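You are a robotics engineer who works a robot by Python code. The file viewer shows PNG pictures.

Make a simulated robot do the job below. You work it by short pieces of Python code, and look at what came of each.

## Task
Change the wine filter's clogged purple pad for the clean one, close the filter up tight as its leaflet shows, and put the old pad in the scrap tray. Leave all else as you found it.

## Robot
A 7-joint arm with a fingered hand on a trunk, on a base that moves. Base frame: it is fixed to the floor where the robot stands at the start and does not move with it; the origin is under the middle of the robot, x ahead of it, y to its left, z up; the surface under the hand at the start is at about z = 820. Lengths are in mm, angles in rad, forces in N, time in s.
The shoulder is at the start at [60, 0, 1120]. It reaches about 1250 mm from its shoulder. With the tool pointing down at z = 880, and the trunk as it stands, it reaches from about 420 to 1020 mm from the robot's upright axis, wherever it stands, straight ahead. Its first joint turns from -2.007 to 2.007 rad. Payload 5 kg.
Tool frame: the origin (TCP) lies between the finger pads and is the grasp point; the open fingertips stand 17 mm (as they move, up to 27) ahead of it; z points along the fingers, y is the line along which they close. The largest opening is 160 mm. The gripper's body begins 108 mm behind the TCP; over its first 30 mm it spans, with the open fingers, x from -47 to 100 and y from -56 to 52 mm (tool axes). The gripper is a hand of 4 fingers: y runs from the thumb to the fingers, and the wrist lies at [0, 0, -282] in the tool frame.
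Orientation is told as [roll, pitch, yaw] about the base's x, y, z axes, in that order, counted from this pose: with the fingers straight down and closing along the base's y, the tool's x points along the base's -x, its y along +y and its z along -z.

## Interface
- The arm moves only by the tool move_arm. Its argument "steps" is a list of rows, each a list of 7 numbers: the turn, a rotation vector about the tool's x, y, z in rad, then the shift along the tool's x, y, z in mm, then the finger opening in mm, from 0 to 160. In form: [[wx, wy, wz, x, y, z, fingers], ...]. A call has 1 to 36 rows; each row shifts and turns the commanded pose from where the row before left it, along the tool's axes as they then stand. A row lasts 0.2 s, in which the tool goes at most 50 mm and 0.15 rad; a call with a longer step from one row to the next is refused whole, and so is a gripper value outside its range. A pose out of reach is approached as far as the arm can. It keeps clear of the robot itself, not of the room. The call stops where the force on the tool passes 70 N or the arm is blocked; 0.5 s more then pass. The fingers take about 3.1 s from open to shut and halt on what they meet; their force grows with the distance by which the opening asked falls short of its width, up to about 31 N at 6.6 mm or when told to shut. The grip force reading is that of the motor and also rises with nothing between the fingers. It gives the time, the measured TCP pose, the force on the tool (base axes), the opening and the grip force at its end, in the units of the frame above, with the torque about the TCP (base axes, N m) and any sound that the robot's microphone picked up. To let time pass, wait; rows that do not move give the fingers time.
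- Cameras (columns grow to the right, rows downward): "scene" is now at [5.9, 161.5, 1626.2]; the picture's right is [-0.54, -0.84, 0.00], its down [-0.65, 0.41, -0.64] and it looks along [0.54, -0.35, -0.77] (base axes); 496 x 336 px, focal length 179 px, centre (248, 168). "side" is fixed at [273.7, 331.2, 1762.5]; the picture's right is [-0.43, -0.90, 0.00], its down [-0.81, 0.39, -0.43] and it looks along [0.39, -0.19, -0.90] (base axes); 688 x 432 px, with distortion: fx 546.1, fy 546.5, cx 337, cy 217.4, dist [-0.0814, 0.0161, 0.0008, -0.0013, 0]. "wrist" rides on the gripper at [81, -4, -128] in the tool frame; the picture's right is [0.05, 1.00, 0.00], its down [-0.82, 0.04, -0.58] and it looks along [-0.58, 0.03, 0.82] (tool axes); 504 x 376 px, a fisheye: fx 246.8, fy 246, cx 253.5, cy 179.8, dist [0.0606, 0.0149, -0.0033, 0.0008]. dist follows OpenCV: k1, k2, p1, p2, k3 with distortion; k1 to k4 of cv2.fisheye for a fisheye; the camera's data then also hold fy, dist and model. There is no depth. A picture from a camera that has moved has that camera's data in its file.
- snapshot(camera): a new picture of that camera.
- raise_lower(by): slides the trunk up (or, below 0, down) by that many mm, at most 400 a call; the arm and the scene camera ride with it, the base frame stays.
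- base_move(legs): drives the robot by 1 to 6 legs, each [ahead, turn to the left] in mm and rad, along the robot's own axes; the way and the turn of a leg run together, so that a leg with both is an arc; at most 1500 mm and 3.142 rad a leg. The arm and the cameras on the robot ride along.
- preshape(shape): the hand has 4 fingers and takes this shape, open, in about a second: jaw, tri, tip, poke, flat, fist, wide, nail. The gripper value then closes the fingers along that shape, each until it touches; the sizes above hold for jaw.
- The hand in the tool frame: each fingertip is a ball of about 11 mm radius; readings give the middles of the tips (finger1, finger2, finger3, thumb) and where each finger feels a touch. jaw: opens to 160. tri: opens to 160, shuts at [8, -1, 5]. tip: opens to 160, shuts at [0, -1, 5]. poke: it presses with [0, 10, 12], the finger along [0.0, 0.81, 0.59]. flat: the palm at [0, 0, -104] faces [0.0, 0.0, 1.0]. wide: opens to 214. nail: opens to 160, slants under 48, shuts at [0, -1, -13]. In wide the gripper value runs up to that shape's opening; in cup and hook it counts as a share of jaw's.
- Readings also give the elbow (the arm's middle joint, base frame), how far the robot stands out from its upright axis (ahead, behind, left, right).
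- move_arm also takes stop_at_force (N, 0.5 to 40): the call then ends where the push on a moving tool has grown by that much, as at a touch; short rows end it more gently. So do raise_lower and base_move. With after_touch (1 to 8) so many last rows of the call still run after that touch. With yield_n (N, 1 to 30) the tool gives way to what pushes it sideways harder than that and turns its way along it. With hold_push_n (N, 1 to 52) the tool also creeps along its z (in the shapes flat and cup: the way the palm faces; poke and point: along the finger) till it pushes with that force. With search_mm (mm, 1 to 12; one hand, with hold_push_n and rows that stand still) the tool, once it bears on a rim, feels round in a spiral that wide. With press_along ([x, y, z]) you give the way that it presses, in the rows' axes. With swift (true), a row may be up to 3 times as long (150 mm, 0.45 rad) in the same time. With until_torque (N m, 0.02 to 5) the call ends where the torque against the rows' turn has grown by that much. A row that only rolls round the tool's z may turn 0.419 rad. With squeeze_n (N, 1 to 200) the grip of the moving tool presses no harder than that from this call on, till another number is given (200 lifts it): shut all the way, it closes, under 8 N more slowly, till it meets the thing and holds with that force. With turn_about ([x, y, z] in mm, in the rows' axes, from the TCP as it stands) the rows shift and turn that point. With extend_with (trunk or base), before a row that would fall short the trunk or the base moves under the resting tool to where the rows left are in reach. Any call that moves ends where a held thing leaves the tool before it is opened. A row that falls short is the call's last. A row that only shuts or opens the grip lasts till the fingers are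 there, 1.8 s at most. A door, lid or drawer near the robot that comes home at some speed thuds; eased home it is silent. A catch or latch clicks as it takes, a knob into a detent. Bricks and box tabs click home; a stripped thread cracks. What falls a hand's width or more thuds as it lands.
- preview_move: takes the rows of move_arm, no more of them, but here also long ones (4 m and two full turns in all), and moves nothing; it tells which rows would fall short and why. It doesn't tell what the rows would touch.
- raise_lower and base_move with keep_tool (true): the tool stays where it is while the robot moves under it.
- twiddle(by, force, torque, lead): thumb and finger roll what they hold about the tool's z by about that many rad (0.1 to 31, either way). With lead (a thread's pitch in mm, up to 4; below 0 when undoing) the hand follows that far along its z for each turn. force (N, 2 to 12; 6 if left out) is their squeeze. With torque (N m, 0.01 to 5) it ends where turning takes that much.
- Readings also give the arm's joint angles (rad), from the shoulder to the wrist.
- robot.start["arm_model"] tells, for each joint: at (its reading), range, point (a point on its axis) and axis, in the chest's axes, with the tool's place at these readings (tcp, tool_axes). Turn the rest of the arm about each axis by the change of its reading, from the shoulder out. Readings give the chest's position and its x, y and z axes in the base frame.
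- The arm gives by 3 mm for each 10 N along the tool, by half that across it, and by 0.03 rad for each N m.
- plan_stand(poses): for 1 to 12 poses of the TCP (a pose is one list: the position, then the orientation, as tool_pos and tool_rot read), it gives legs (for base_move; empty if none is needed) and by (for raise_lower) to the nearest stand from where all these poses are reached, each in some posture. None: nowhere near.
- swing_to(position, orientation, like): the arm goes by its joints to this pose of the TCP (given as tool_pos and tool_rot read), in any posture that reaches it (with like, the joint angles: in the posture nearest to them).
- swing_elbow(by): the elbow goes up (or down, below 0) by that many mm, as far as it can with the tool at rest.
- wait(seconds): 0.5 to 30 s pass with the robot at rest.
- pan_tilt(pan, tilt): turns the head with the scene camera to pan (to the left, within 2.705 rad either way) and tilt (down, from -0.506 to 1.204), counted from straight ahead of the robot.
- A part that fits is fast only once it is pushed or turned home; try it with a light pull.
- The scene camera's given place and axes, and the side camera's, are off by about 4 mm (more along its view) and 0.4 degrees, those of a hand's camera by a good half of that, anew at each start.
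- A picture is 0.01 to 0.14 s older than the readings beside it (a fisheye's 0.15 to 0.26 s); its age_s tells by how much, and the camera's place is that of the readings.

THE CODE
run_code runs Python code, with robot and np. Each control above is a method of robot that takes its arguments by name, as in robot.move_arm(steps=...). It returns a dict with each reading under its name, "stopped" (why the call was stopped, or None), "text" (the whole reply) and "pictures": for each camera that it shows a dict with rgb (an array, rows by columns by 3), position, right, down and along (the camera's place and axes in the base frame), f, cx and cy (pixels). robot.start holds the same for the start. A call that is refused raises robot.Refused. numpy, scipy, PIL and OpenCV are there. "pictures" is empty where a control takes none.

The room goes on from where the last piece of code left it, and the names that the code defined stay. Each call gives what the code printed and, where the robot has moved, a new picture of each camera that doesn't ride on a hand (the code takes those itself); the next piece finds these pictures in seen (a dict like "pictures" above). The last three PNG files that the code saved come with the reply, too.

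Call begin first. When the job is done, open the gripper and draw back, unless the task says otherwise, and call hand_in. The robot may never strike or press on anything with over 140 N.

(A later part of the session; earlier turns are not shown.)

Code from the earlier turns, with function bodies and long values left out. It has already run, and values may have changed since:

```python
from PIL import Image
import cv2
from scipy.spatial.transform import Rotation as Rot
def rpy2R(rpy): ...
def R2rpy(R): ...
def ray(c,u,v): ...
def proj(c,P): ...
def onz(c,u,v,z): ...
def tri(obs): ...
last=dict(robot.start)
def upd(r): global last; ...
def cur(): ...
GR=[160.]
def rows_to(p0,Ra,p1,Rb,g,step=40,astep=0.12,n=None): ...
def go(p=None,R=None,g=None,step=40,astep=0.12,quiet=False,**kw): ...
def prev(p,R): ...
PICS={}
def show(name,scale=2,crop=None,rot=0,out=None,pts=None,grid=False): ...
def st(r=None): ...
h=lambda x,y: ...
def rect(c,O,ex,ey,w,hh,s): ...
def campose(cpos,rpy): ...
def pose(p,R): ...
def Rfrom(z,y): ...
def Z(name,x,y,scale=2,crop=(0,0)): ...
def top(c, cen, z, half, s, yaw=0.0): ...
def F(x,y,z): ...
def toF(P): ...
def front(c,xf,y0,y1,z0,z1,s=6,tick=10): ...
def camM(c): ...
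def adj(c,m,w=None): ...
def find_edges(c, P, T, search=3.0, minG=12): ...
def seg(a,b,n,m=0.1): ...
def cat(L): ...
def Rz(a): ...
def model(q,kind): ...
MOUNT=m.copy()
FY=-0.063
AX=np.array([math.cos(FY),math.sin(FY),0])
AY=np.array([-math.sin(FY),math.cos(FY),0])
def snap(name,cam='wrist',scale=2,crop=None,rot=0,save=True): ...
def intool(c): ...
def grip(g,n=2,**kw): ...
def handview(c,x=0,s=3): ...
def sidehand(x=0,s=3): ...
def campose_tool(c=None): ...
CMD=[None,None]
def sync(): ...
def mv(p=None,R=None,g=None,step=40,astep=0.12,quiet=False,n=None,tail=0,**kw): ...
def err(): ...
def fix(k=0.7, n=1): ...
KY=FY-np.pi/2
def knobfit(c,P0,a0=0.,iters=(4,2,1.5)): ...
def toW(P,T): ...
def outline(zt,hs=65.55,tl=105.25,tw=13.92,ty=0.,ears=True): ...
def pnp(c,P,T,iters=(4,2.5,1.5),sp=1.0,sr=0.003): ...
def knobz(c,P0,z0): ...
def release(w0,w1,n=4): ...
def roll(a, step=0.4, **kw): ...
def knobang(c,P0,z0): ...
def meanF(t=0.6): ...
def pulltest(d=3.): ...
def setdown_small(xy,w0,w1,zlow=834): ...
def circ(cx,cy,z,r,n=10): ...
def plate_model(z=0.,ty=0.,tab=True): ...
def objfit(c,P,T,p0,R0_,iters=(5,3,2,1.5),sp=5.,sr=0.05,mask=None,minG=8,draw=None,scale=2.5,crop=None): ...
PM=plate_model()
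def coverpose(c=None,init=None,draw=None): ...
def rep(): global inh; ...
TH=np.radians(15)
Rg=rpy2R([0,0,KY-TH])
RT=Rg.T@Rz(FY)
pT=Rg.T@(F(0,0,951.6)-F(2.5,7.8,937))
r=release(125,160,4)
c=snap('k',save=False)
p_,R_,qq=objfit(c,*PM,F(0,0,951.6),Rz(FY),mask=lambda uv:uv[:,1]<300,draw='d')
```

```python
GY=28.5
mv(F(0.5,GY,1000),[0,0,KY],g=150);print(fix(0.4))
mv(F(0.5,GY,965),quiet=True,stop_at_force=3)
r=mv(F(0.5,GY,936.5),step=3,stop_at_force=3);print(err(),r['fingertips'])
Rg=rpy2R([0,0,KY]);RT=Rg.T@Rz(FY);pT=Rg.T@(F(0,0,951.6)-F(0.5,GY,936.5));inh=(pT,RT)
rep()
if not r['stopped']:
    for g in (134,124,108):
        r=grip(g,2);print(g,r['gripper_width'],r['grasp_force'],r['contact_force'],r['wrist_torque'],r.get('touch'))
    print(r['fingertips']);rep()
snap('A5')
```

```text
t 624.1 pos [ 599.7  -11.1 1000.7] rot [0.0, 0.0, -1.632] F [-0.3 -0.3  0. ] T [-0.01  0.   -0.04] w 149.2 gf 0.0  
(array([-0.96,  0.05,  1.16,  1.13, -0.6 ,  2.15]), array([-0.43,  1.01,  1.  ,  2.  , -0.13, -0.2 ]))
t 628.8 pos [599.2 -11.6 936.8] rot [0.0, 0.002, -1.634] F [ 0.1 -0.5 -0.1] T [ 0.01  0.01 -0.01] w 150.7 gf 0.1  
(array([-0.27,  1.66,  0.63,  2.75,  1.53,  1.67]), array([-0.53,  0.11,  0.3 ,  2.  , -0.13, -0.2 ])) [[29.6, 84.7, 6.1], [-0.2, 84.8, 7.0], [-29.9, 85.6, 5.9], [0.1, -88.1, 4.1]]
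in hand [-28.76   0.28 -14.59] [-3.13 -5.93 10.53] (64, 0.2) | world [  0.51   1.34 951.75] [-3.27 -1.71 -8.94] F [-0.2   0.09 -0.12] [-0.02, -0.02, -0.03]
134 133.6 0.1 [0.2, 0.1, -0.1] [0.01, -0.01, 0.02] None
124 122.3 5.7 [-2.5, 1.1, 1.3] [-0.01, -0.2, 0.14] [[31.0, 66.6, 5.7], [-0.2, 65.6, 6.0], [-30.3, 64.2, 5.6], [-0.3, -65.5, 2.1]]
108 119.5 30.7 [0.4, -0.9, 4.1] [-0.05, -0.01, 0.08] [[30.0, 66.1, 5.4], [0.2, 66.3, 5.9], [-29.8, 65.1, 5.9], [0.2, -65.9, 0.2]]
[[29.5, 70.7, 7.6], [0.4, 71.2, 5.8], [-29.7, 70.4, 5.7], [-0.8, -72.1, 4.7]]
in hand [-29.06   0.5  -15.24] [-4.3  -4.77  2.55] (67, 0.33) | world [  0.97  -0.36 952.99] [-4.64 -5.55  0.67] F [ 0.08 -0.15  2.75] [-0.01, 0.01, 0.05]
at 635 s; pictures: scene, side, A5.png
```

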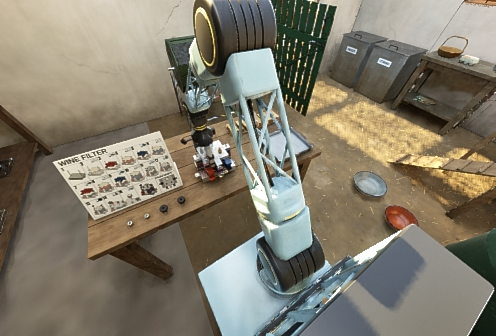

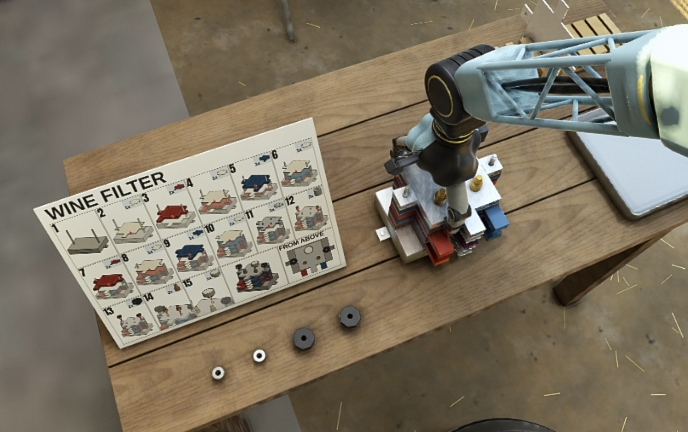

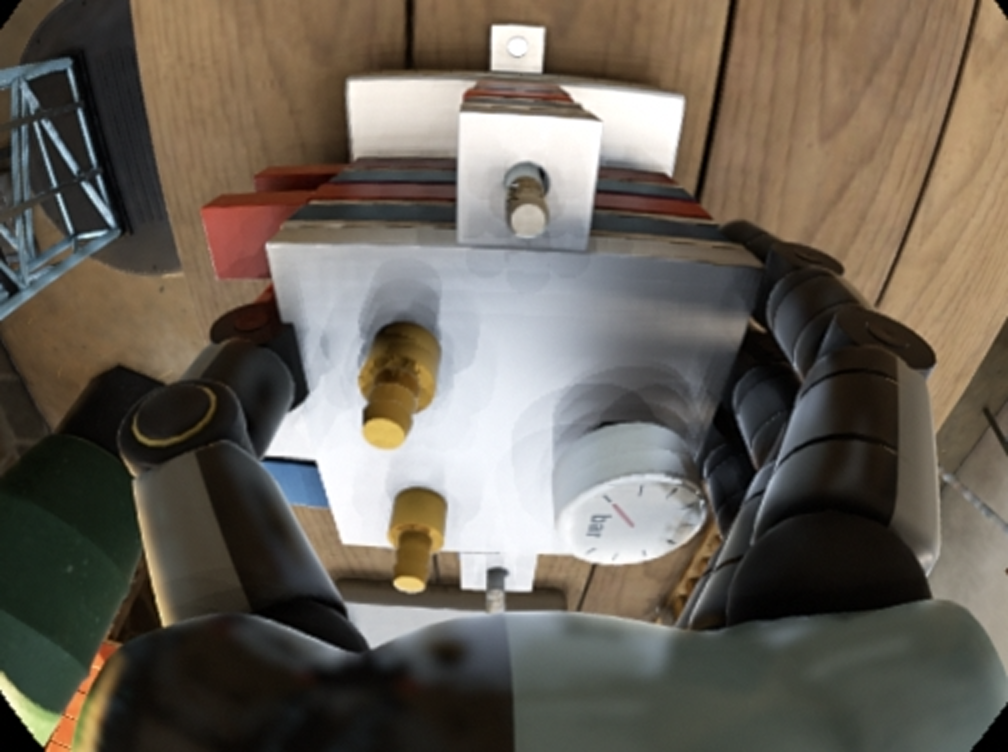

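```python
def turn(rv,about=None,d=(0,0,0),**kw):
    # turn the commanded pose by rv (filter axes) about a world point, and shift by d (filter axes)
    P,R=CMD;Q=Rot.from_rotvec(Rz(FY)@np.array(rv,float)).as_matrix()
    a=P+R@np.array([0,0,4.]) if about is None else about
    kw.setdefault('quiet',True);kw.setdefault('tail',1)
    return mv(a+Q@(P-a)+Rz(FY)@np.array(d,float),Q@R,**kw)
for i in range(4):
    turn([-0.02 if i<3 else -0.01,0,0],d=(0,0,3));rep()
```

```text
in hand [-29.6    0.17 -13.99] [-48.22  22.56   6.22] (61, 0.21) | world [  0.02   0.2  954.81] [  4.83 -41.6   -1.3 ] F [-0.79  0.18  4.46] [0.05, 0.1, 0.17]
in hand [-29.55   0.82 -10.19] [-33.97  29.68  -2.98] (62, 0.31) | world [  1.24   0.9  952.94] [ -7.17 -19.12   7.03] F [-0.48  0.38  1.04] [-0.01, 0.29, 0.07]
in hand [-29.14  -0.09  -9.59] [-38.39  41.59   1.26] (67, 0.25) | world [  1.14   0.83 956.41] [-13.96 -24.14   3.55] F [ 1.23  0.85 -0.54] [0.09, 0.48, 0.03]
in hand [-29.77  -0.61  -5.97] [-37.62  58.77   2.95] (65, 0.33) | world [  0.74   0.05 955.12] [ -6.76 -25.62   1.67] F [ 0.74  0.38 -5.01] [0.19, 0.39, 0.07]
at 641 s; pictures: scene, side
```

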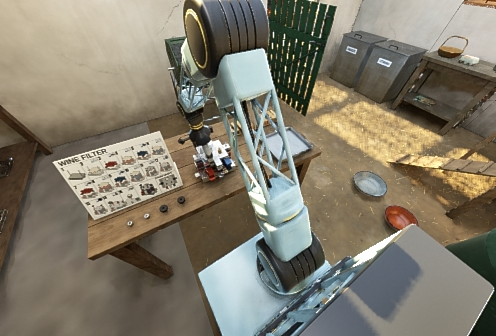

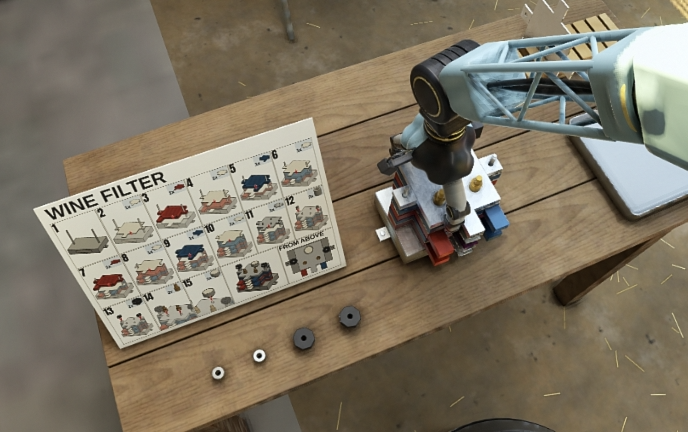

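```python
print(last['text'])
snap('A6')
snap('sd',cam='side',scale=5,crop=(350,110,540,290))
```

```text
time_s: 640.7
tool_pos: [600.9, -12.1, 946.1]
tool_rot: [-0.015, -0.063, -1.631]
contact_force: [1.0, 0.9, -5.1]
mean force: [0.74, 0.38, -5.01]
wrist_torque: [0.19, 0.39, 0.07]
gripper_width: 114.7
grasp_force: 31.1
shape: jaw
fingertips: [[30.1, 70.1, 6.1], [-0.4, 70.1, 5.9], [-30.0, 70.1, 6.2], [0.4, -72.7, 2.9]]
touch: [[30.3, 64.1, 6.4], [0.2, 63.9, 5.1], [-29.7, 65.3, 5.0], [0.1, -67.1, 5.0]]
joint angles: [0.035, 0.51, 0.056, 1.883, -0.131, 0.771, 0.171]
elbow: [259.5, -4.4, 1532.3]
trunk travel left (down, up): [-475.0, 515.0]
robot x, y, heading: [-83.5, -0.2, 0.002]
stands out: [778.0, 310.0, 350.0, 350.0]
chest position: [-80.5, -0.4, 1121.4]
chest axes: [[1.0, 0.0014, -0.0004], [-0.0014, 1.0, -0.0001], [0.0004, 0.0001, 1.0]]
head pan, tilt: [-0.567, 0.869]
at 641 s; pictures: A6.png, sd.png
```

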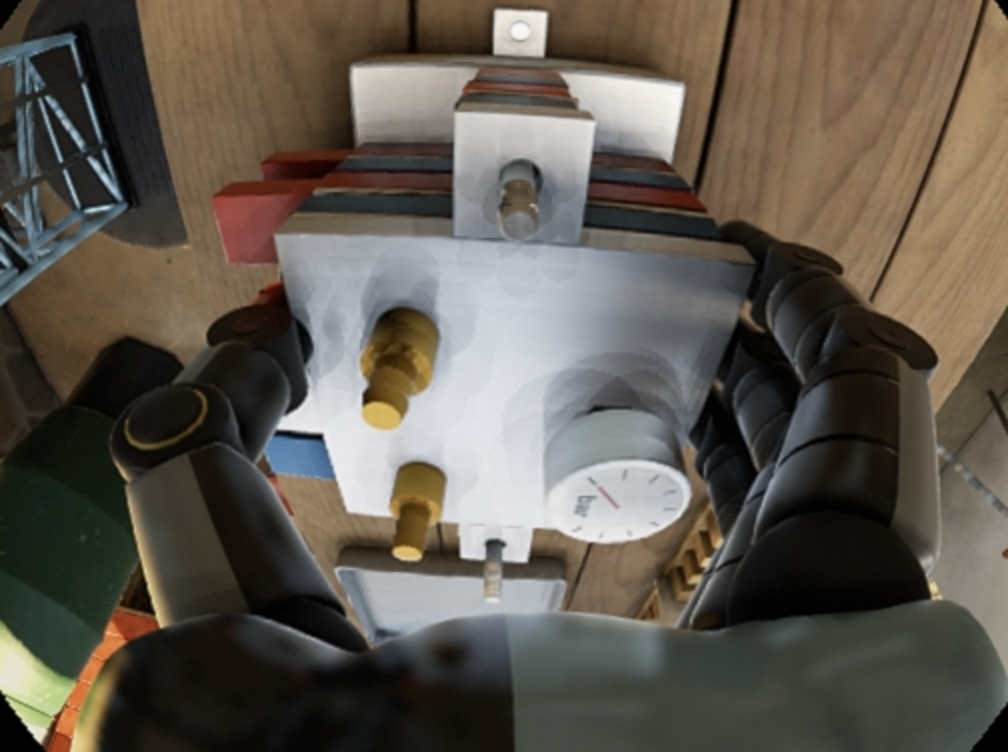

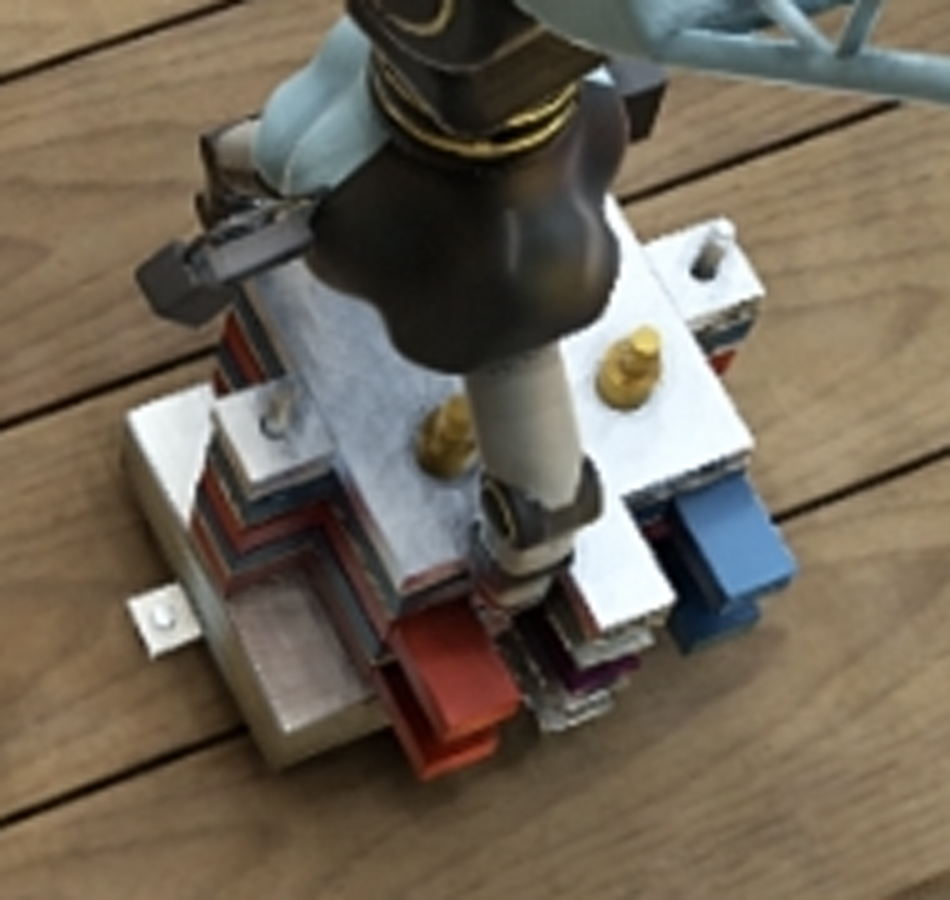

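```python
def hand(r=None):
    r=r or last
    print(r['time_s'],'z',r['tool_pos'][2],'w',r['gripper_width'],'gf',r['grasp_force'],'F',r['contact_force'],'T',r['wrist_torque'],'tips',[t[1:] for t in r['fingertips']],'touch',[t and t[1:] for t in r.get('touch',[])])
for i in range(6):
    upd(robot.wait(seconds=0.5));hand()
rep()
for i in range(3):
    turn([0.023,0,0],d=(0,0,-1.3));hand()
r=release(122,150,5);hand()
mv(F(0.5,GY,1000),[0,0,KY],step=10,stop_at_force=5)
c=snap('k',save=False);p_,R_,qq=objfit(c,*PM,F(0,0,951.6),Rz(FY),mask=lambda uv:uv[:,1]<300,draw='d');print(toF(p_),Rot.from_matrix(Rz(-FY)@R_).as_rotvec()*1e3,qq)
```

```text
641.2 z 946.1 w 114.7 gf 31.6 F [0.0, -0.9, -4.8] T [0.13, 0.46, 0.09] tips [[70.1, 6.1], [70.1, 5.9], [70.1, 6.2], [-72.7, 2.9]] touch [[64.2, 5.4], [63.1, 5.3], [66.1, 5.7], [-67.2, 5.1]]
641.7 z 946.2 w 114.6 gf 31.0 F [0.0, -0.9, -4.3] T [0.16, 0.39, 0.05] tips [[70.1, 6.1], [70.1, 5.9], [70.1, 6.2], [-72.7, 2.9]] touch [[63.7, 5.3], [63.8, 4.7], [65.4, 5.5], [-67.1, 4.5]]
642.2 z 946.2 w 114.6 gf 31.0 F [0.3, 0.2, -3.9] T [0.17, 0.42, 0.08] tips [[70.1, 6.1], [70.1, 5.9], [70.1, 6.2], [-72.7, 2.9]] touch [[63.5, 5.9], [63.9, 5.1], [64.9, 5.1], [-67.1, 4.9]]
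642.7 z 946.2 w 114.6 gf 30.2 F [0.9, -0.2, -4.3] T [0.16, 0.42, 0.08] tips [[70.1, 6.1], [70.1, 5.9], [70.1, 6.2], [-72.7, 2.9]] touch [[64.6, 6.4], [64.5, 4.8], [65.1, 4.8], [-66.6, 4.9]]
643.2 z 946.2 w 114.6 gf 30.7 F [0.8, 0.3, -3.8] T [0.13, 0.43, 0.1] tips [[70.1, 6.1], [70.1, 5.9], [70.1, 6.2], [-72.7, 2.9]] touch [[64.1, 6.5], [63.8, 5.0], [64.5, 5.3], [-66.7, 4.5]]
643.7 z 946.2 w 114.6 gf 30.4 F [0.7, -0.1, -4.1] T [0.15, 0.41, 0.12] tips [[70.1, 6.1], [70.1, 5.9], [70.1, 6.2], [-72.7, 2.9]] touch [[63.9, 5.7], [63.8, 4.7], [65.1, 5.0], [-66.6, 5.4]]
in hand [-29.4   -0.72  -5.54] [-40.71  62.04   1.87] (63, 0.26) | world [  0.66   0.39 954.78] [ -3.53 -28.85   2.95] F [ 1.28 -0.01 -4.12] [0.13, 0.42, 0.05]
644.8 z 946.1 w 114.6 gf 30.9 F [1.8, 1.0, -2.8] T [-0.02, 0.38, -0.04] tips [[70.1, 6.1], [70.1, 5.9], [70.1, 6.2], [-72.7, 2.9]] touch [[63.3, 5.8], [64.0, 5.8], [64.8, 5.0], [-66.8, 5.1]]
645.3 z 945.8 w 114.6 gf 30.4 F [3.1, 1.8, 2.3] T [-0.11, 0.57, -0.01] tips [[70.1, 6.1], [70.1, 5.9], [70.1, 6.2], [-72.7, 2.9]] touch [[65.0, 4.6], [64.9, 5.1], [65.1, 3.4], [-67.4, 5.3]]
645.8 z 945.6 w 114.6 gf 31.1 F [4.2, 0.0, 4.8] T [-0.23, 0.67, 0.05] tips [[70.1, 6.1], [70.1, 5.9], [70.1, 6.2], [-72.7, 2.9]] touch [[64.8, 5.0], [64.4, 4.9], [64.8, 3.7], [-67.0, 4.6]]
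649.7 z 946.7 w 147.5 gf 0.0 F [-0.4, -0.2, -0.5] T [-0.01, 0.02, -0.01] tips [[84.6, 5.8], [85.2, 5.7], [85.2, 6.1], [-86.2, 4.3]] touch []
t 652.4 pos [599.6 -10.5 999.3] rot [-0.005, -0.001, -1.631] F [-0.5  0.  -0.1] T [ 0.   -0.02  0.  ] w 147.5 gf 0.2  
[  0.81   1.11 952.44] [ 1.28 -4.13  1.55] (78, 0.19)
at 652 s; pictures: scene, side, d.png
```

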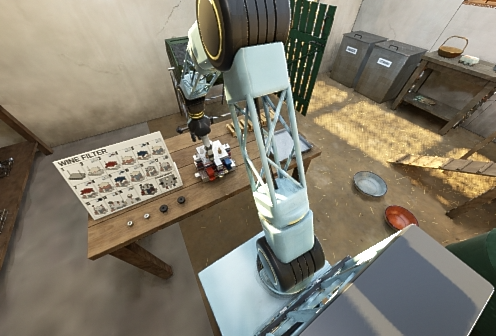

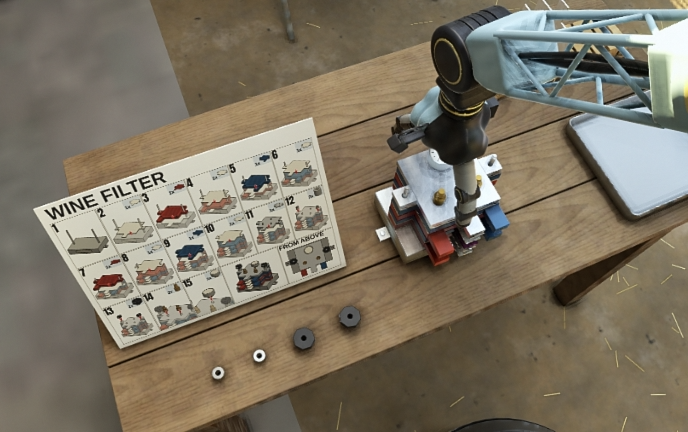

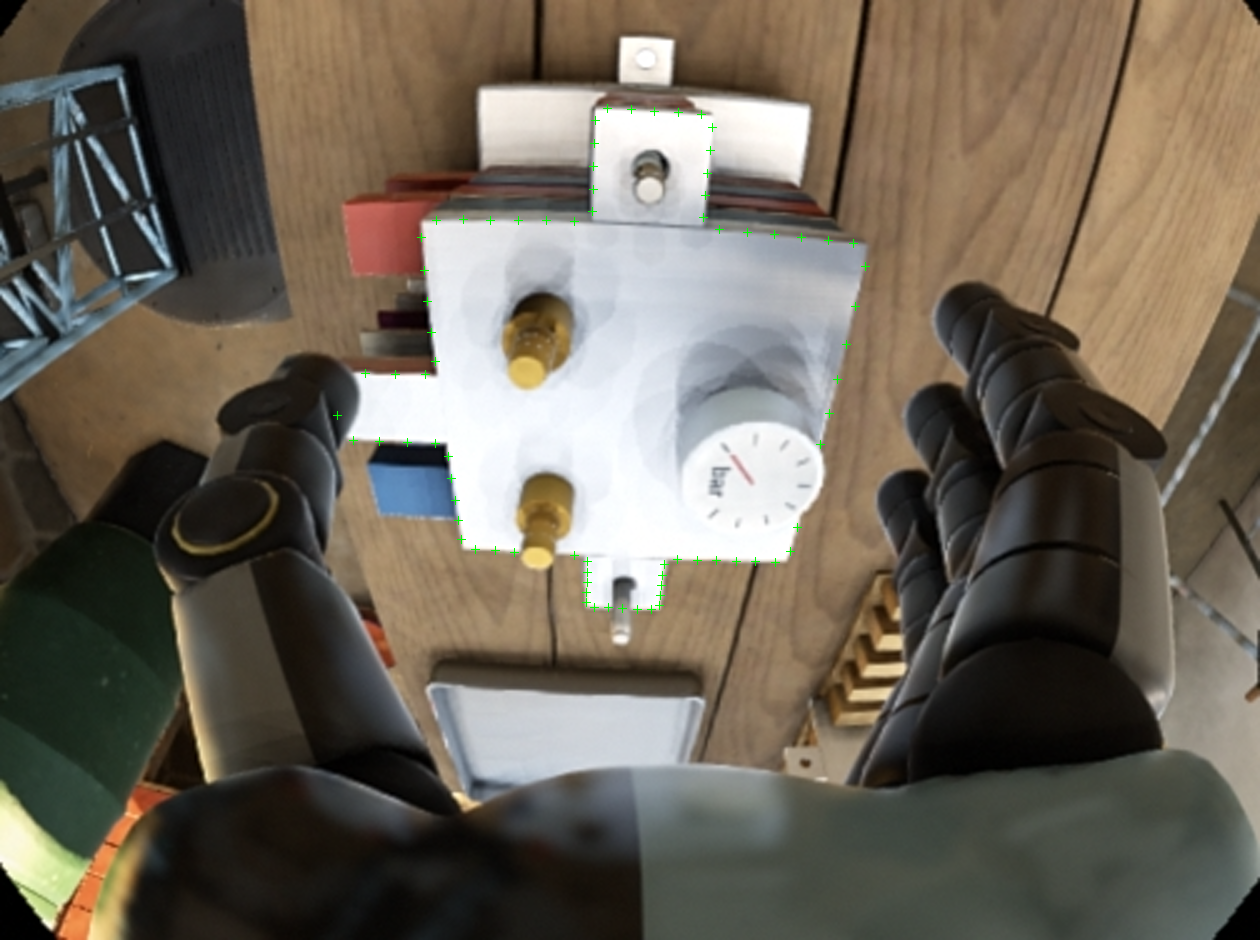

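```python
mv([560,-20,1180],[0,0,KY],g=160,quiet=True)
r=upd(robot.base_move(legs=[[-120,0],[0,-0.8],[237,0],[0,0.8]]));st();print(r['robot x, y, heading'],r['chest position']);sync()
mv([760,-330,1130],[0,0,-0.8],quiet=True);snap('R1',save=False)
mv([790,-540,1100],[0,0,-0.063]);print(last['joint angles']);snap('R2',save=False)
mv([790,-560,1050],[0,0,KY]);print(last['joint angles']);snap('R3',save=False)
mv([790,-350,1080],[0,0,KY]);print(last['joint angles']);snap('R4',save=False)
def rackview(c,z,s=2.5):
    im=rect(c,F(320,-180,z),-AY,-AX,440,170,s).copy()
    for y in range(-600,-179,20):
        u=int((-180-y)*s);cv2.line(im,(u,0),(u,8),(0,255,0),1)
        if y%40==0: cv2.putText(im,str(y),(u-14,20),0,0.35,(0,255,0),1)
    for x in range(160,321,20):
        v=int((320-x)*s);cv2.line(im,(0,v),(8,v),(0,255,0),1);cv2.putText(im,str(x),(10,v+4),0,0.35,(0,255,0),1)
    return im
Image.fromarray(np.vstack([rackview(PICS[k],865) for k in ('r1','R2','R3','R4')])).save('t1.png')
```

```text
t 660.8 pos [ 606.  -195.1 1177.4] rot [-0.001, 0.002, -1.644] F [-0.2 -0.1  0.3] T [-0.01  0.01 -0.02] w 158.0 gf 0.0  
[-38.6, -171.8, -0.001] [-35.8, -170.4, 1120.8]
t 664.8 pos [ 790.1 -541.1 1100.4] rot [0.007, 0.001, -0.056] F [0.1 0.3 0.1] T [-0.02  0.02  0.02] w 158.0 gf 0.1  
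[0.583, 0.827, 0.297, 0.96, -0.215, 1.384, -1.855]
t 667.9 pos [ 790.1 -560.  1048.6] rot [-0.001, 0.003, -1.636] F [-0.1  0.  -0.2] T [ 0.01 -0.01  0.  ] w 158.0 gf 0.0  
[0.456, 0.853, -0.021, 0.995, 0.019, 1.293, -0.415]
t 669.6 pos [ 790.4 -351.  1079.4] rot [-0.001, 0.003, -1.635] F [-0.2 -0.2  0. ] T [-0.01  0.03  0.  ] w 158.0 gf 0.1  
[0.223, 0.665, -0.007, 1.274, 0.007, 1.203, -0.175]
at 670 s; pictures: scene, side, t1.png
```

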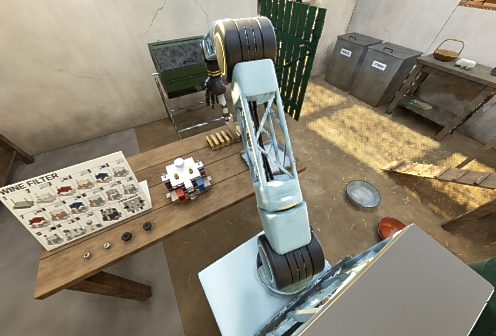

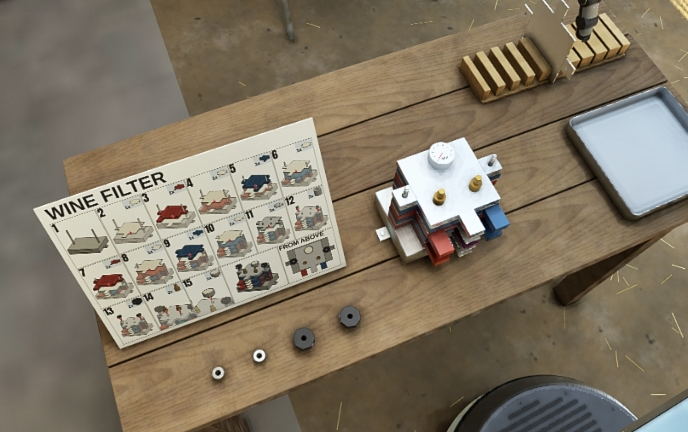

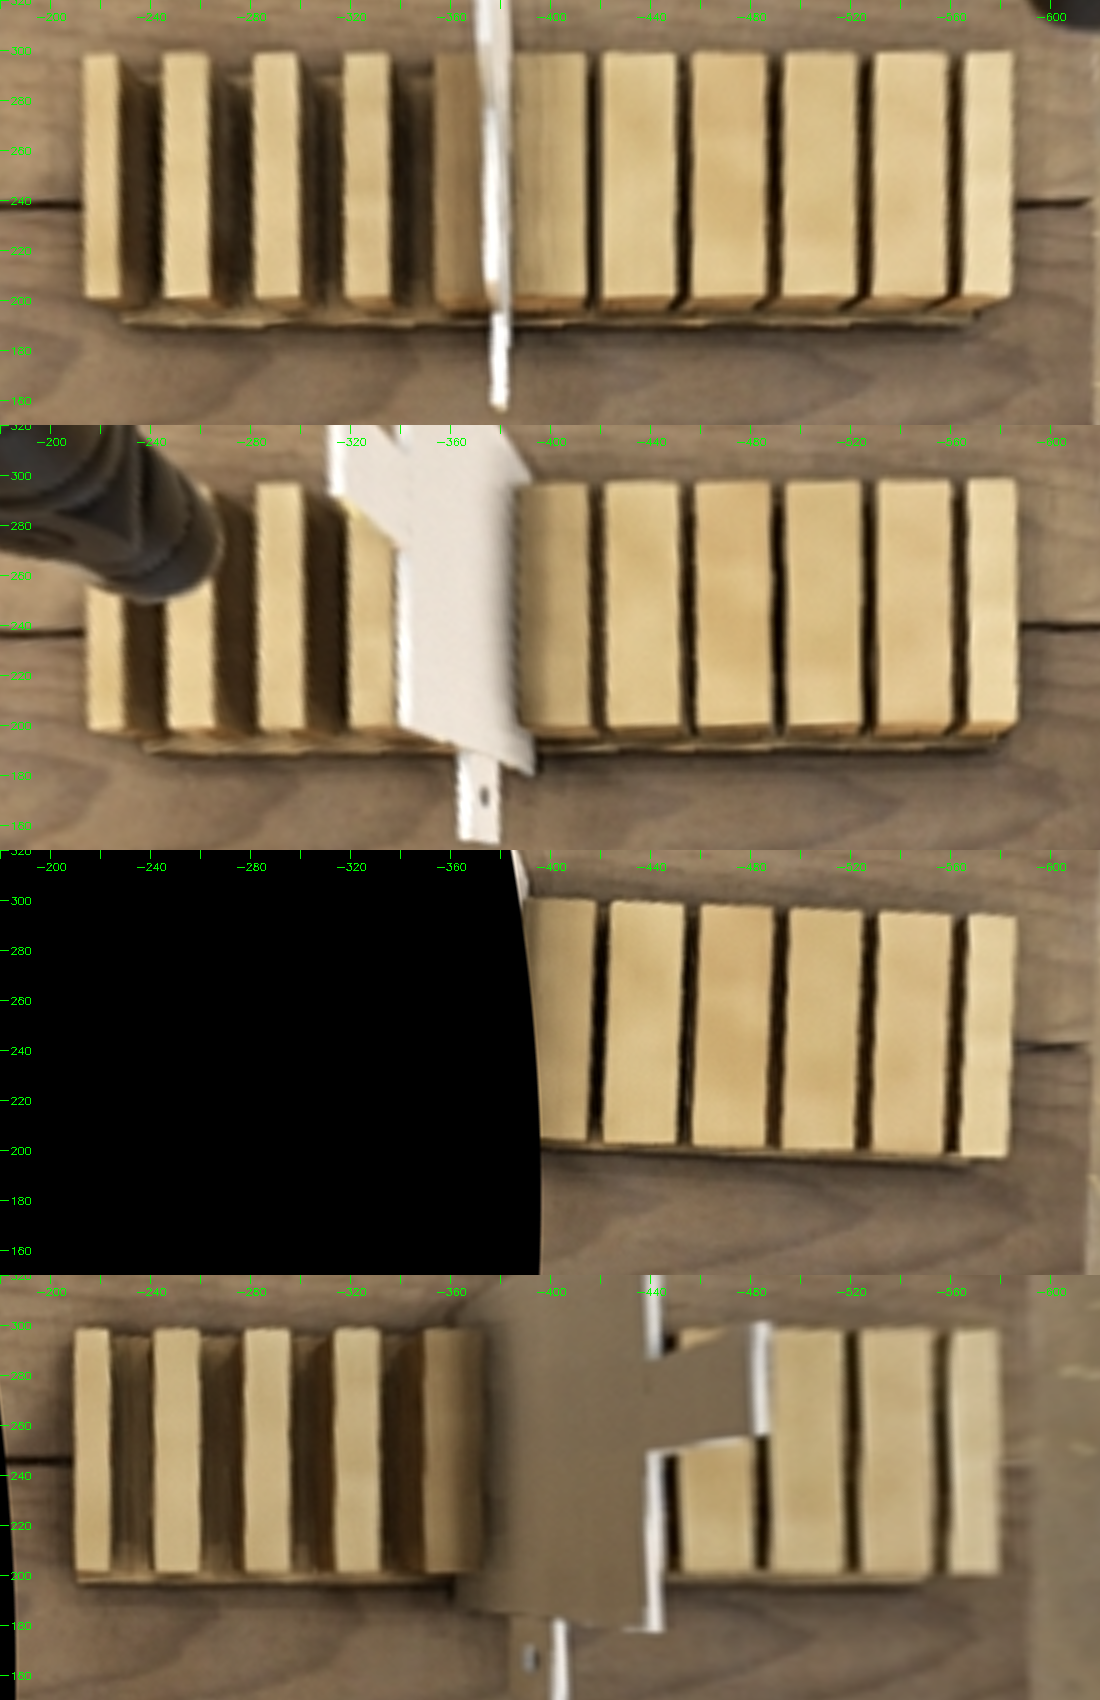

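```python
def snap(name,cam='wrist',scale=2,crop=None,rot=0,save=True,settle=True):
    if settle and cam=='wrist': upd(robot.wait(seconds=0.5))
    c=robot.snapshot(camera=cam)['pictures'][cam]
    if cam=='wrist': c=adj(c,MOUNT)
    c['tool']=cur(); PICS[name]=c
    if save: show(name,scale,crop,rot)
    return c
mv(F(-19,0,1070),[0,0,KY],quiet=True)
upd(robot.preshape(shape='wide'))
for g in (214,195,180,170,160):
    r=grip(g,2);hand()
grip(190,2)
print(fix(0.5),last['joint angles'])
c=snap('k',save=False);p_,R_,qq=objfit(c,*PM,F(0,0,951.6),Rz(FY),mask=lambda uv:uv[:,1]<300,draw='d');print(toF(p_),Rot.from_matrix(Rz(-FY)@R_).as_rotvec()*1e3,qq)
```

```text
673.6 z 1069.3 w 213.8 gf 0.0 F [-1.0, -0.5, 0.0] T [0.02, 0.02, -0.01] tips [[118.8, -12.0], [117.9, -10.9], [118.9, -11.2], [-119.5, -16.3]] touch []
675.0 z 1069.4 w 196.8 gf 0.0 F [-0.4, 0.2, -0.3] T [-0.05, -0.04, -0.03] tips [[108.3, -4.9], [108.4, -5.4], [108.1, -5.1], [-108.5, -6.9]] touch []
676.5 z 1069.3 w 172.9 gf 0.0 F [-0.3, -0.9, 0.1] T [0.03, 0.02, 0.01] tips [[100.2, 0.0], [100.7, -0.5], [100.4, 0.4], [-104.9, -2.1]] touch []
677.6 z 1069.4 w 171.2 gf 0.1 F [0.0, 0.2, 0.3] T [0.0, -0.01, 0.03] tips [[95.5, 3.1], [94.8, 2.7], [94.5, 4.1], [-98.1, 1.5]] touch []
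678.9 z 1069.3 w 159.7 gf 0.0 F [-0.6, 0.3, 0.6] T [-0.01, 0.02, 0.0] tips [[90.4, 5.7], [91.0, 5.8], [91.6, 6.7], [-93.3, 4.0]] touch []
(array([ 0.39,  0.81,  0.44,  3.82, -0.66,  3.11]), array([-0.28,  1.62, -0.7 ,  4.99, -0.31,  2.8 ])) [-0.166, 0.267, 0.082, 1.941, -0.024, 0.934, 0.316]
[  1.44   1.16 953.93] [ -1.87 -11.96   3.61] (82, 0.18)
at 682 s; pictures: scene, side, d.png
```

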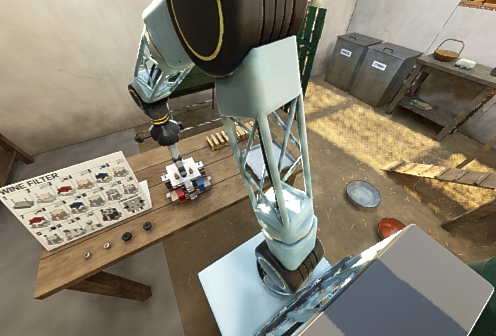

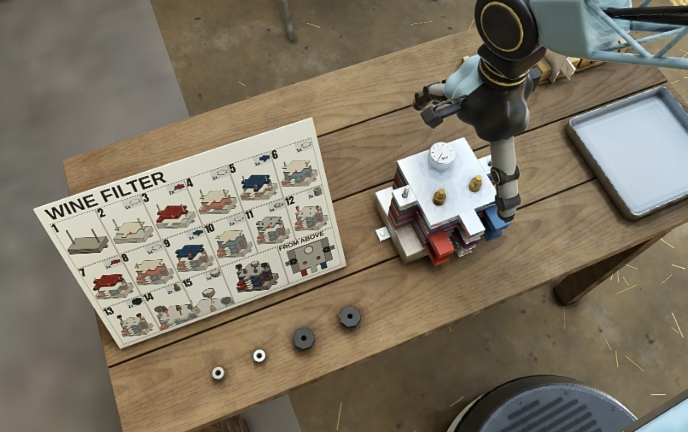

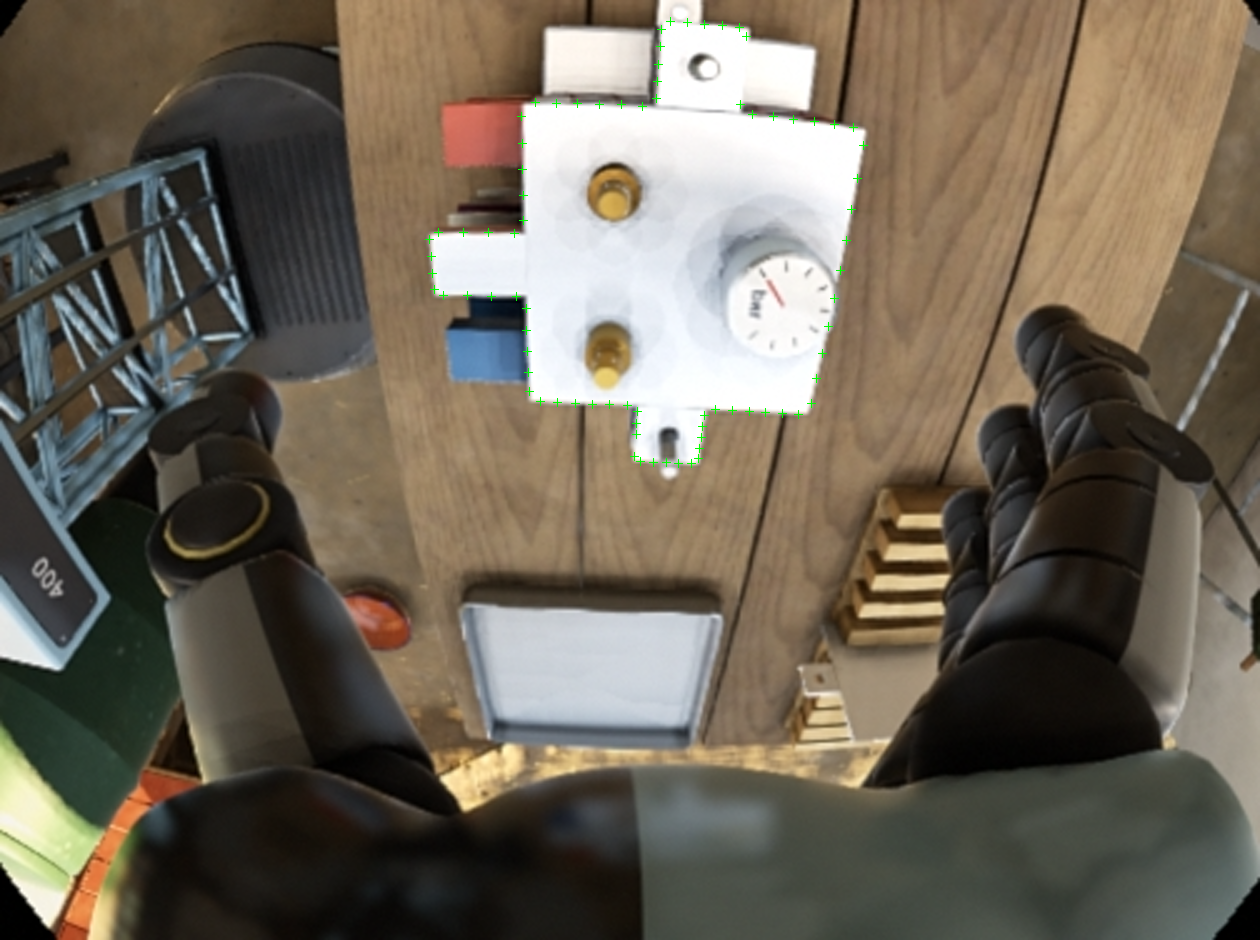

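```python
upd(robot.preshape(shape='jaw'));GR[0]=160
Rg=Rot.from_rotvec(AY*-0.012).as_matrix()@rpy2R([0,0,KY])
mv(F(0.8,GY,1000),Rg,g=148,quiet=True);print(fix(0.4))
r=mv(F(0.8,GY,950.5),step=3,stop_at_force=3);print(err(),r['fingertips'])
RT=rpy2R([0,0,KY]).T@Rz(FY);pT=Rg.T@(F(0,0,951.6)-F(0.5,GY,950.5));inh=(pT,Rg.T@Rz(FY))
rep()
```

```text
(array([ 0.01, -0.65,  0.76, -0.65,  3.83,  2.16]), array([ 1.37,  0.63, -0.5 , -1.81,  3.12,  3.79]))
t 689.7 pos [601.4 -12.4 949.7] rot [0.009, -0.002, -1.63] F [-1.2  0.3 -0.1] T [0.   0.   0.01] w 148.5 gf 0.2  
(array([ 1.23,  0.36, -0.51,  0.21,  4.82,  2.68]), array([ 1.37, -0.57, -0.8 , -1.81,  3.12,  3.79])) [[29.7, 83.9, 6.4], [0.3, 84.1, 7.0], [-30.0, 84.6, 7.5], [0.0, -86.7, 4.3]]
in hand [-28.03  -0.64  -2.45] [5.26 0.23 1.33] (67, 0.31) | world [  1.41   0.91 952.44] [ 0.15 -1.92  1.35] F [ 0.04 -0.12  0.59] [0.0, -0.01, -0.01]
at 692 s; pictures: scene, side
```

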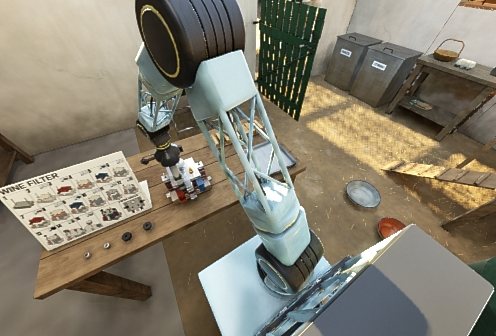

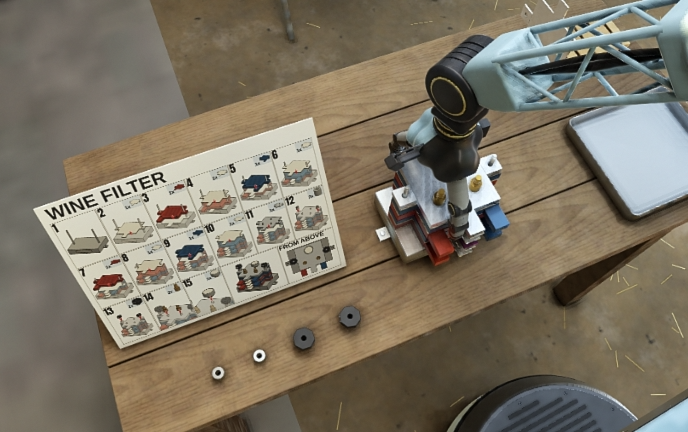

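```python
turn([0,-0.008,0],d=(0,0,1.0));rep()
for g in (134,124,118,110):
    r=grip(g,2);hand()
rep()
for i in range(4):
    turn([0,0,0],d=(0,0,2));hand();rep()
snap('A7')
```

```text
in hand [-27.75   0.21  -1.91] [15.69  6.3  -6.17] (66, 0.22) | world [  1.44   1.87 952.45] [ 5.83 -8.2   4.51] F [-0.17  0.54 -0.07] [0.0, 0.01, 0.01]
695.7 z 950.9 w 133.3 gf 0.0 F [0.0, 0.0, -0.5] T [0.01, -0.02, -0.02] tips [[77.9, 5.6], [78.1, 6.0], [78.4, 5.5], [-80.3, 4.9]] touch []
697.0 z 955.3 w 121.6 gf 7.6 F [-0.9, 0.0, 3.2] T [-0.04, 0.11, 0.06] tips [[71.1, 7.4], [72.3, 6.5], [72.4, 7.5], [-73.4, 3.5]] touch [[65.6, 5.6], [66.0, 6.5], [66.2, 6.2], [-65.7, 4.1]]
697.7 z 954.8 w 120.8 gf 14.2 F [0.1, 0.5, 7.4] T [-0.03, 0.08, -0.02] tips [[72.3, 6.2], [70.9, 5.7], [70.6, 6.2], [-73.7, 4.0]] touch [[64.7, 5.8], [64.8, 6.9], [64.6, 6.1], [-66.5, 4.0]]
698.7 z 955.9 w 117.8 gf 30.9 F [-1.1, 0.0, 11.1] T [0.03, -0.21, 0.38] tips [[71.2, 6.5], [70.2, 5.8], [69.7, 5.7], [-73.2, 4.5]] touch []
in hand [-27.85  -0.95   2.2 ] [22.8   3.23  8.46] (70, 0.36) | world [ -0.74   0.82 951.52] [ 4.69 -0.89 -9.77] F [-1.22 -0.21 10.79] [-0.02, -0.09, 0.32]
702.1 z 955.8 w 115.2 gf 28.3 F [-0.6, -0.2, 22.9] T [0.26, -0.42, 0.09] tips [[69.9, 5.6], [69.6, 6.5], [69.7, 5.7], [-73.0, 3.0]] touch []
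in hand [-27.19  -1.05   3.69] [26.42 -1.13  7.23] (68, 0.26) | world [  0.08   1.13 951.93] [ 0.58 -1.71 -5.22] F [-0.84 -0.17  7.62] [0.0, -0.34, 0.27]
705.3 z 956.3 w 115.3 gf 28.1 F [-1.5, 0.3, 4.9] T [-0.03, 0.13, -0.06] tips [[69.9, 6.2], [70.1, 5.5], [69.7, 5.7], [-72.7, 2.7]] touch [[64.4, 6.2], [64.8, 5.6], [65.1, 6.5], [-67.1, 0.5]]
in hand [-27.69  -1.1    3.56] [22.75  4.74  7.32] (68, 0.31) | world [ -0.22   2.2  952.67] [ 6.14 -3.58 -9.91] F [-1.22 -0.06  4.98] [0.02, -0.14, 0.07]
708.7 z 956.9 w 115.1 gf 25.2 F [-0.4, -0.5, 1.9] T [0.01, 0.01, 0.0] tips [[69.4, 6.0], [70.1, 5.5], [69.7, 5.7], [-72.7, 2.7]] touch [[65.5, 5.8], [65.5, 6.0], [64.6, 5.6], [-66.3, 3.3]]
in hand [-28.13  -1.06   4.96] [21.52  4.52  5.84] (69, 0.4) | world [  0.23   1.   953.43] [ 4.42 -3.6  -8.36] F [-0.89 -0.24  1.28] [-0.03, 0.0, 0.03]
710.8 z 957.3 w 115.5 gf 23.3 F [-0.2, 0.4, -5.4] T [-0.05, -0.06, 0.03] tips [[69.4, 6.0], [70.1, 5.5], [69.7, 5.7], [-72.7, 2.7]] touch [[65.1, 6.0], [65.1, 6.0], [64.8, 5.3], [-67.2, 1.9]]
in hand [-28.16  -0.98   5.43] [19.98  4.46  5.95] (66, 0.26) | world [  1.03   1.35 953.13] [ 4.65 -4.85 -8.75] F [-0.77 -0.04 -4.52] [-0.03, -0.04, -0.02]
at 713 s; pictures: scene, side, A7.png
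```

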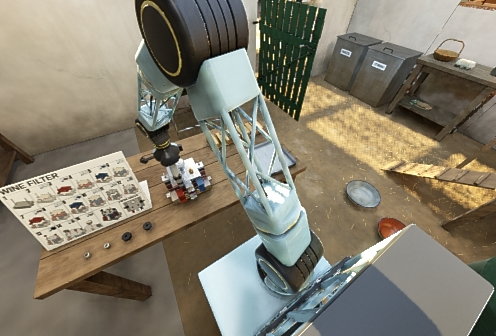

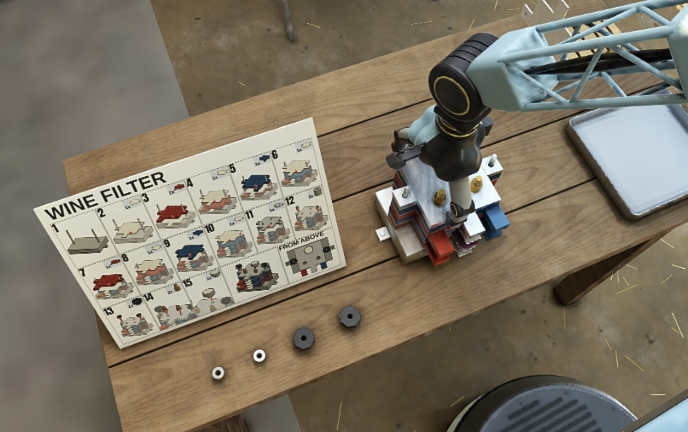

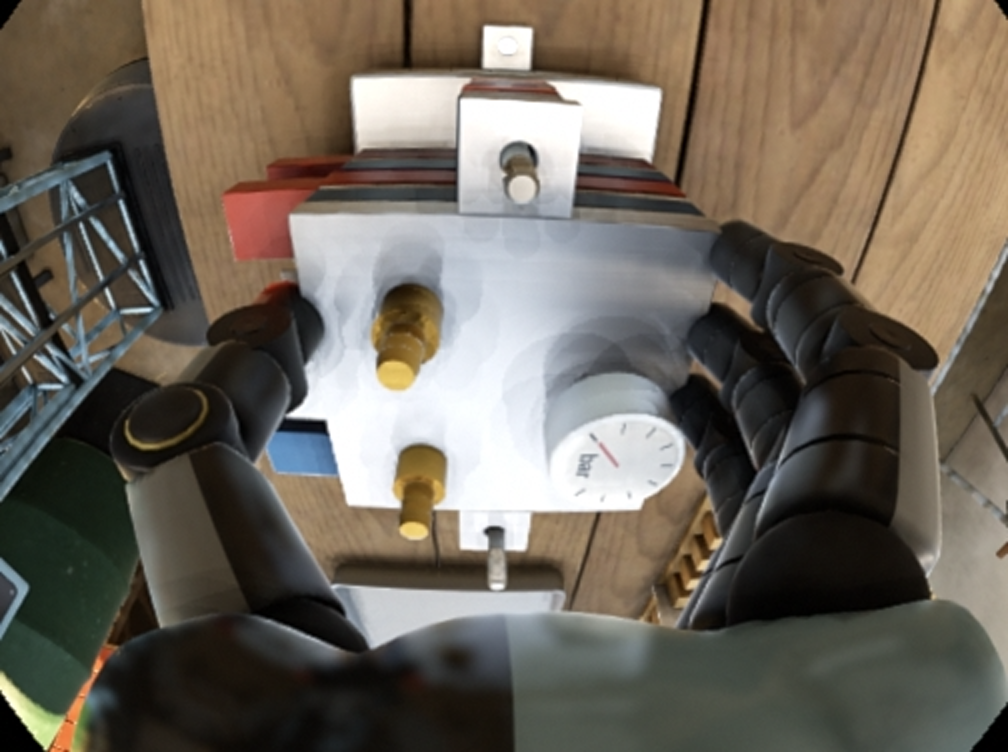

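```python
turn([0,0,0],d=(0,0,-2))
r=release(120,146,5);hand()
GY=31
mv(F(0.8,GY,948),[0,0,KY],g=146,step=3);print(fix(0.4))
inh=(RT@np.array([0,-GY,3.6]),RT);rep()
grip(134,2);hand()
for sq in (3,6,9,12,16):
    r=grip(100,3,squeeze_n=sq);print('sq',sq);hand()
    for i in range(2): upd(robot.wait(seconds=0.5));hand()
rep()
```

```text
716.4 z 957.7 w 144.4 gf 0.1 F [-0.5, 0.4, 0.2] T [0.03, -0.03, -0.01] tips [[83.0, 6.8], [84.2, 5.8], [82.5, 5.5], [-85.6, 4.1]] touch []
t 717.7 pos [600.7  -8.9 948.4] rot [0.005, -0.002, -1.638] F [ 0.6 -1.3  0.4] T [ 0.03  0.   -0.02] w 144.5 gf 0.0  
(array([ 1.2 , -0.76, -0.72,  0.86, -5.05, -2.29]), array([ 0.61,  0.53,  0.3 , -2.32, -4.86, -4.2 ]))
in hand [-30.91  -1.48  -4.57] [-4.28  0.29  7.38] (73, 0.27) | world [  0.48  -0.69 951.9 ] [ 1.52 -9.3  -9.65] F [ 0.2  -0.09  0.08] [-0.02, 0.01, 0.01]
722.4 z 946.7 w 127.7 gf 1.6 F [-0.5, -0.1, 0.7] T [0.01, 0.01, -0.01] tips [[75.3, 6.8], [75.4, 6.6], [73.5, 5.7], [-75.9, 5.0]] touch []
sq 3
723.4 z 946.5 w 126.9 gf 3.2 F [0.6, 0.8, -0.1] T [-0.01, -0.02, -0.02] tips [[74.8, 5.7], [74.3, 6.0], [73.5, 5.7], [-75.4, 3.9]] touch [[65.0, 6.1], [65.7, 6.5], [64.5, 5.8], [-67.3, 4.1]]
723.9 z 946.5 w 126.9 gf 3.3 F [1.0, -0.2, 0.1] T [0.01, 0.0, 0.02] tips [[74.8, 5.7], [74.3, 6.0], [73.5, 5.7], [-75.4, 3.9]] touch [[65.2, 5.8], [64.6, 6.7], [65.5, 5.5], [-66.9, 3.9]]
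724.4 z 946.5 w 126.9 gf 3.2 F [0.7, -1.0, 0.0] T [0.01, 0.02, -0.01] tips [[74.8, 5.7], [74.3, 6.0], [73.5, 5.7], [-75.4, 3.9]] touch [[64.3, 5.9], [64.7, 5.7], [65.1, 6.2], [-66.8, 3.7]]
sq 6
725.1 z 946.7 w 126.2 gf 6.3 F [0.6, -1.1, 0.1] T [-0.01, 0.02, 0.03] tips [[74.1, 6.9], [73.8, 7.0], [72.7, 5.8], [-74.5, 4.4]] touch [[65.0, 7.4], [65.5, 5.6], [65.2, 5.8], [-66.9, 5.2]]
725.6 z 946.6 w 126.0 gf 6.5 F [0.8, -0.3, -0.6] T [0.04, 0.02, -0.02] tips [[73.5, 5.6], [73.8, 7.0], [72.7, 5.8], [-74.5, 4.4]] touch [[65.1, 5.4], [65.1, 5.7], [64.7, 6.1], [-66.2, 4.4]]
726.1 z 946.6 w 126.0 gf 5.9 F [0.7, -0.6, 0.3] T [0.03, 0.03, -0.01] tips [[73.5, 5.6], [73.8, 7.0], [72.7, 5.8], [-74.5, 4.4]] touch [[65.1, 6.2], [65.6, 6.6], [65.2, 6.2], [-66.9, 4.9]]
sq 9
726.8 z 946.6 w 125.1 gf 9.2 F [0.8, -0.7, -0.4] T [-0.02, 0.04, 0.01] tips [[73.5, 5.6], [73.8, 6.4], [72.7, 5.8], [-74.5, 4.4]] touch [[65.3, 6.4], [64.7, 5.7], [65.8, 6.6], [-67.9, 4.8]]
727.3 z 946.6 w 125.1 gf 8.4 F [-1.2, -0.2, -0.1] T [0.01, 0.04, 0.03] tips [[73.5, 5.6], [73.8, 6.4], [72.7, 5.8], [-74.5, 4.4]] touch [[65.5, 6.3], [65.2, 5.8], [65.1, 6.1], [-66.3, 3.2]]
727.8 z 946.6 w 125.1 gf 9.0 F [0.7, 0.2, -0.3] T [0.02, 0.03, 0.01] tips [[73.5, 5.6], [73.8, 6.4], [72.7, 5.8], [-74.5, 4.4]] touch [[65.7, 6.0], [65.1, 6.1], [65.1, 5.6], [-67.0, 4.2]]
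sq 12
728.5 z 946.5 w 124.2 gf 11.7 F [0.4, -0.1, -0.1] T [0.01, 0.05, 0.02] tips [[73.5, 5.6], [73.2, 6.8], [72.7, 5.8], [-74.5, 4.4]] touch [[64.5, 5.8], [65.0, 5.7], [64.7, 5.9], [-66.4, 3.4]]
729.0 z 946.6 w 124.2 gf 12.0 F [0.7, 0.1, 0.3] T [0.02, 0.08, 0.03] tips [[73.5, 5.6], [73.2, 6.8], [72.7, 5.8], [-74.5, 4.4]] touch [[64.8, 5.9], [65.3, 6.7], [65.0, 6.1], [-67.5, 4.9]]
729.5 z 946.6 w 124.2 gf 12.4 F [0.3, -0.3, 0.0] T [0.01, 0.07, -0.02] tips [[73.5, 5.6], [73.2, 6.8], [72.7, 5.8], [-74.5, 4.4]] touch [[64.9, 6.2], [65.6, 5.8], [64.2, 6.0], [-66.7, 4.7]]
sq 16
730.2 z 946.6 w 124.0 gf 16.2 F [1.6, -0.4, -0.3] T [-0.03, 0.09, -0.01] tips [[73.2, 6.1], [73.2, 6.8], [71.7, 7.1], [-74.5, 4.4]] touch [[65.2, 6.4], [64.9, 5.7], [64.6, 6.2], [-67.7, 3.5]]
730.7 z 946.6 w 124.0 gf 16.2 F [0.6, 0.5, 0.0] T [-0.03, 0.06, 0.0] tips [[73.2, 6.1], [73.2, 6.8], [71.7, 7.1], [-74.5, 4.4]] touch [[64.4, 6.1], [65.6, 5.6], [65.1, 5.1], [-66.6, 4.1]]
731.2 z 946.6 w 124.0 gf 15.8 F [1.8, 0.0, 1.2] T [-0.02, 0.05, -0.01] tips [[73.2, 6.1], [73.2, 6.8], [71.7, 7.1], [-74.5, 4.4]] touch [[64.7, 6.3], [64.8, 6.8], [65.7, 5.9], [-66.8, 3.8]]
in hand [-30.89  -0.82  -5.18] [-4.18 -2.93 -1.85] (68, 0.31) | world [  1.27   0.84 952.44] [-2.08 -3.51  0.7 ] F [ 0.74 -0.1  -0.29] [-0.05, 0.07, 0.0]
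at 733 s; pictures: scene, side
```

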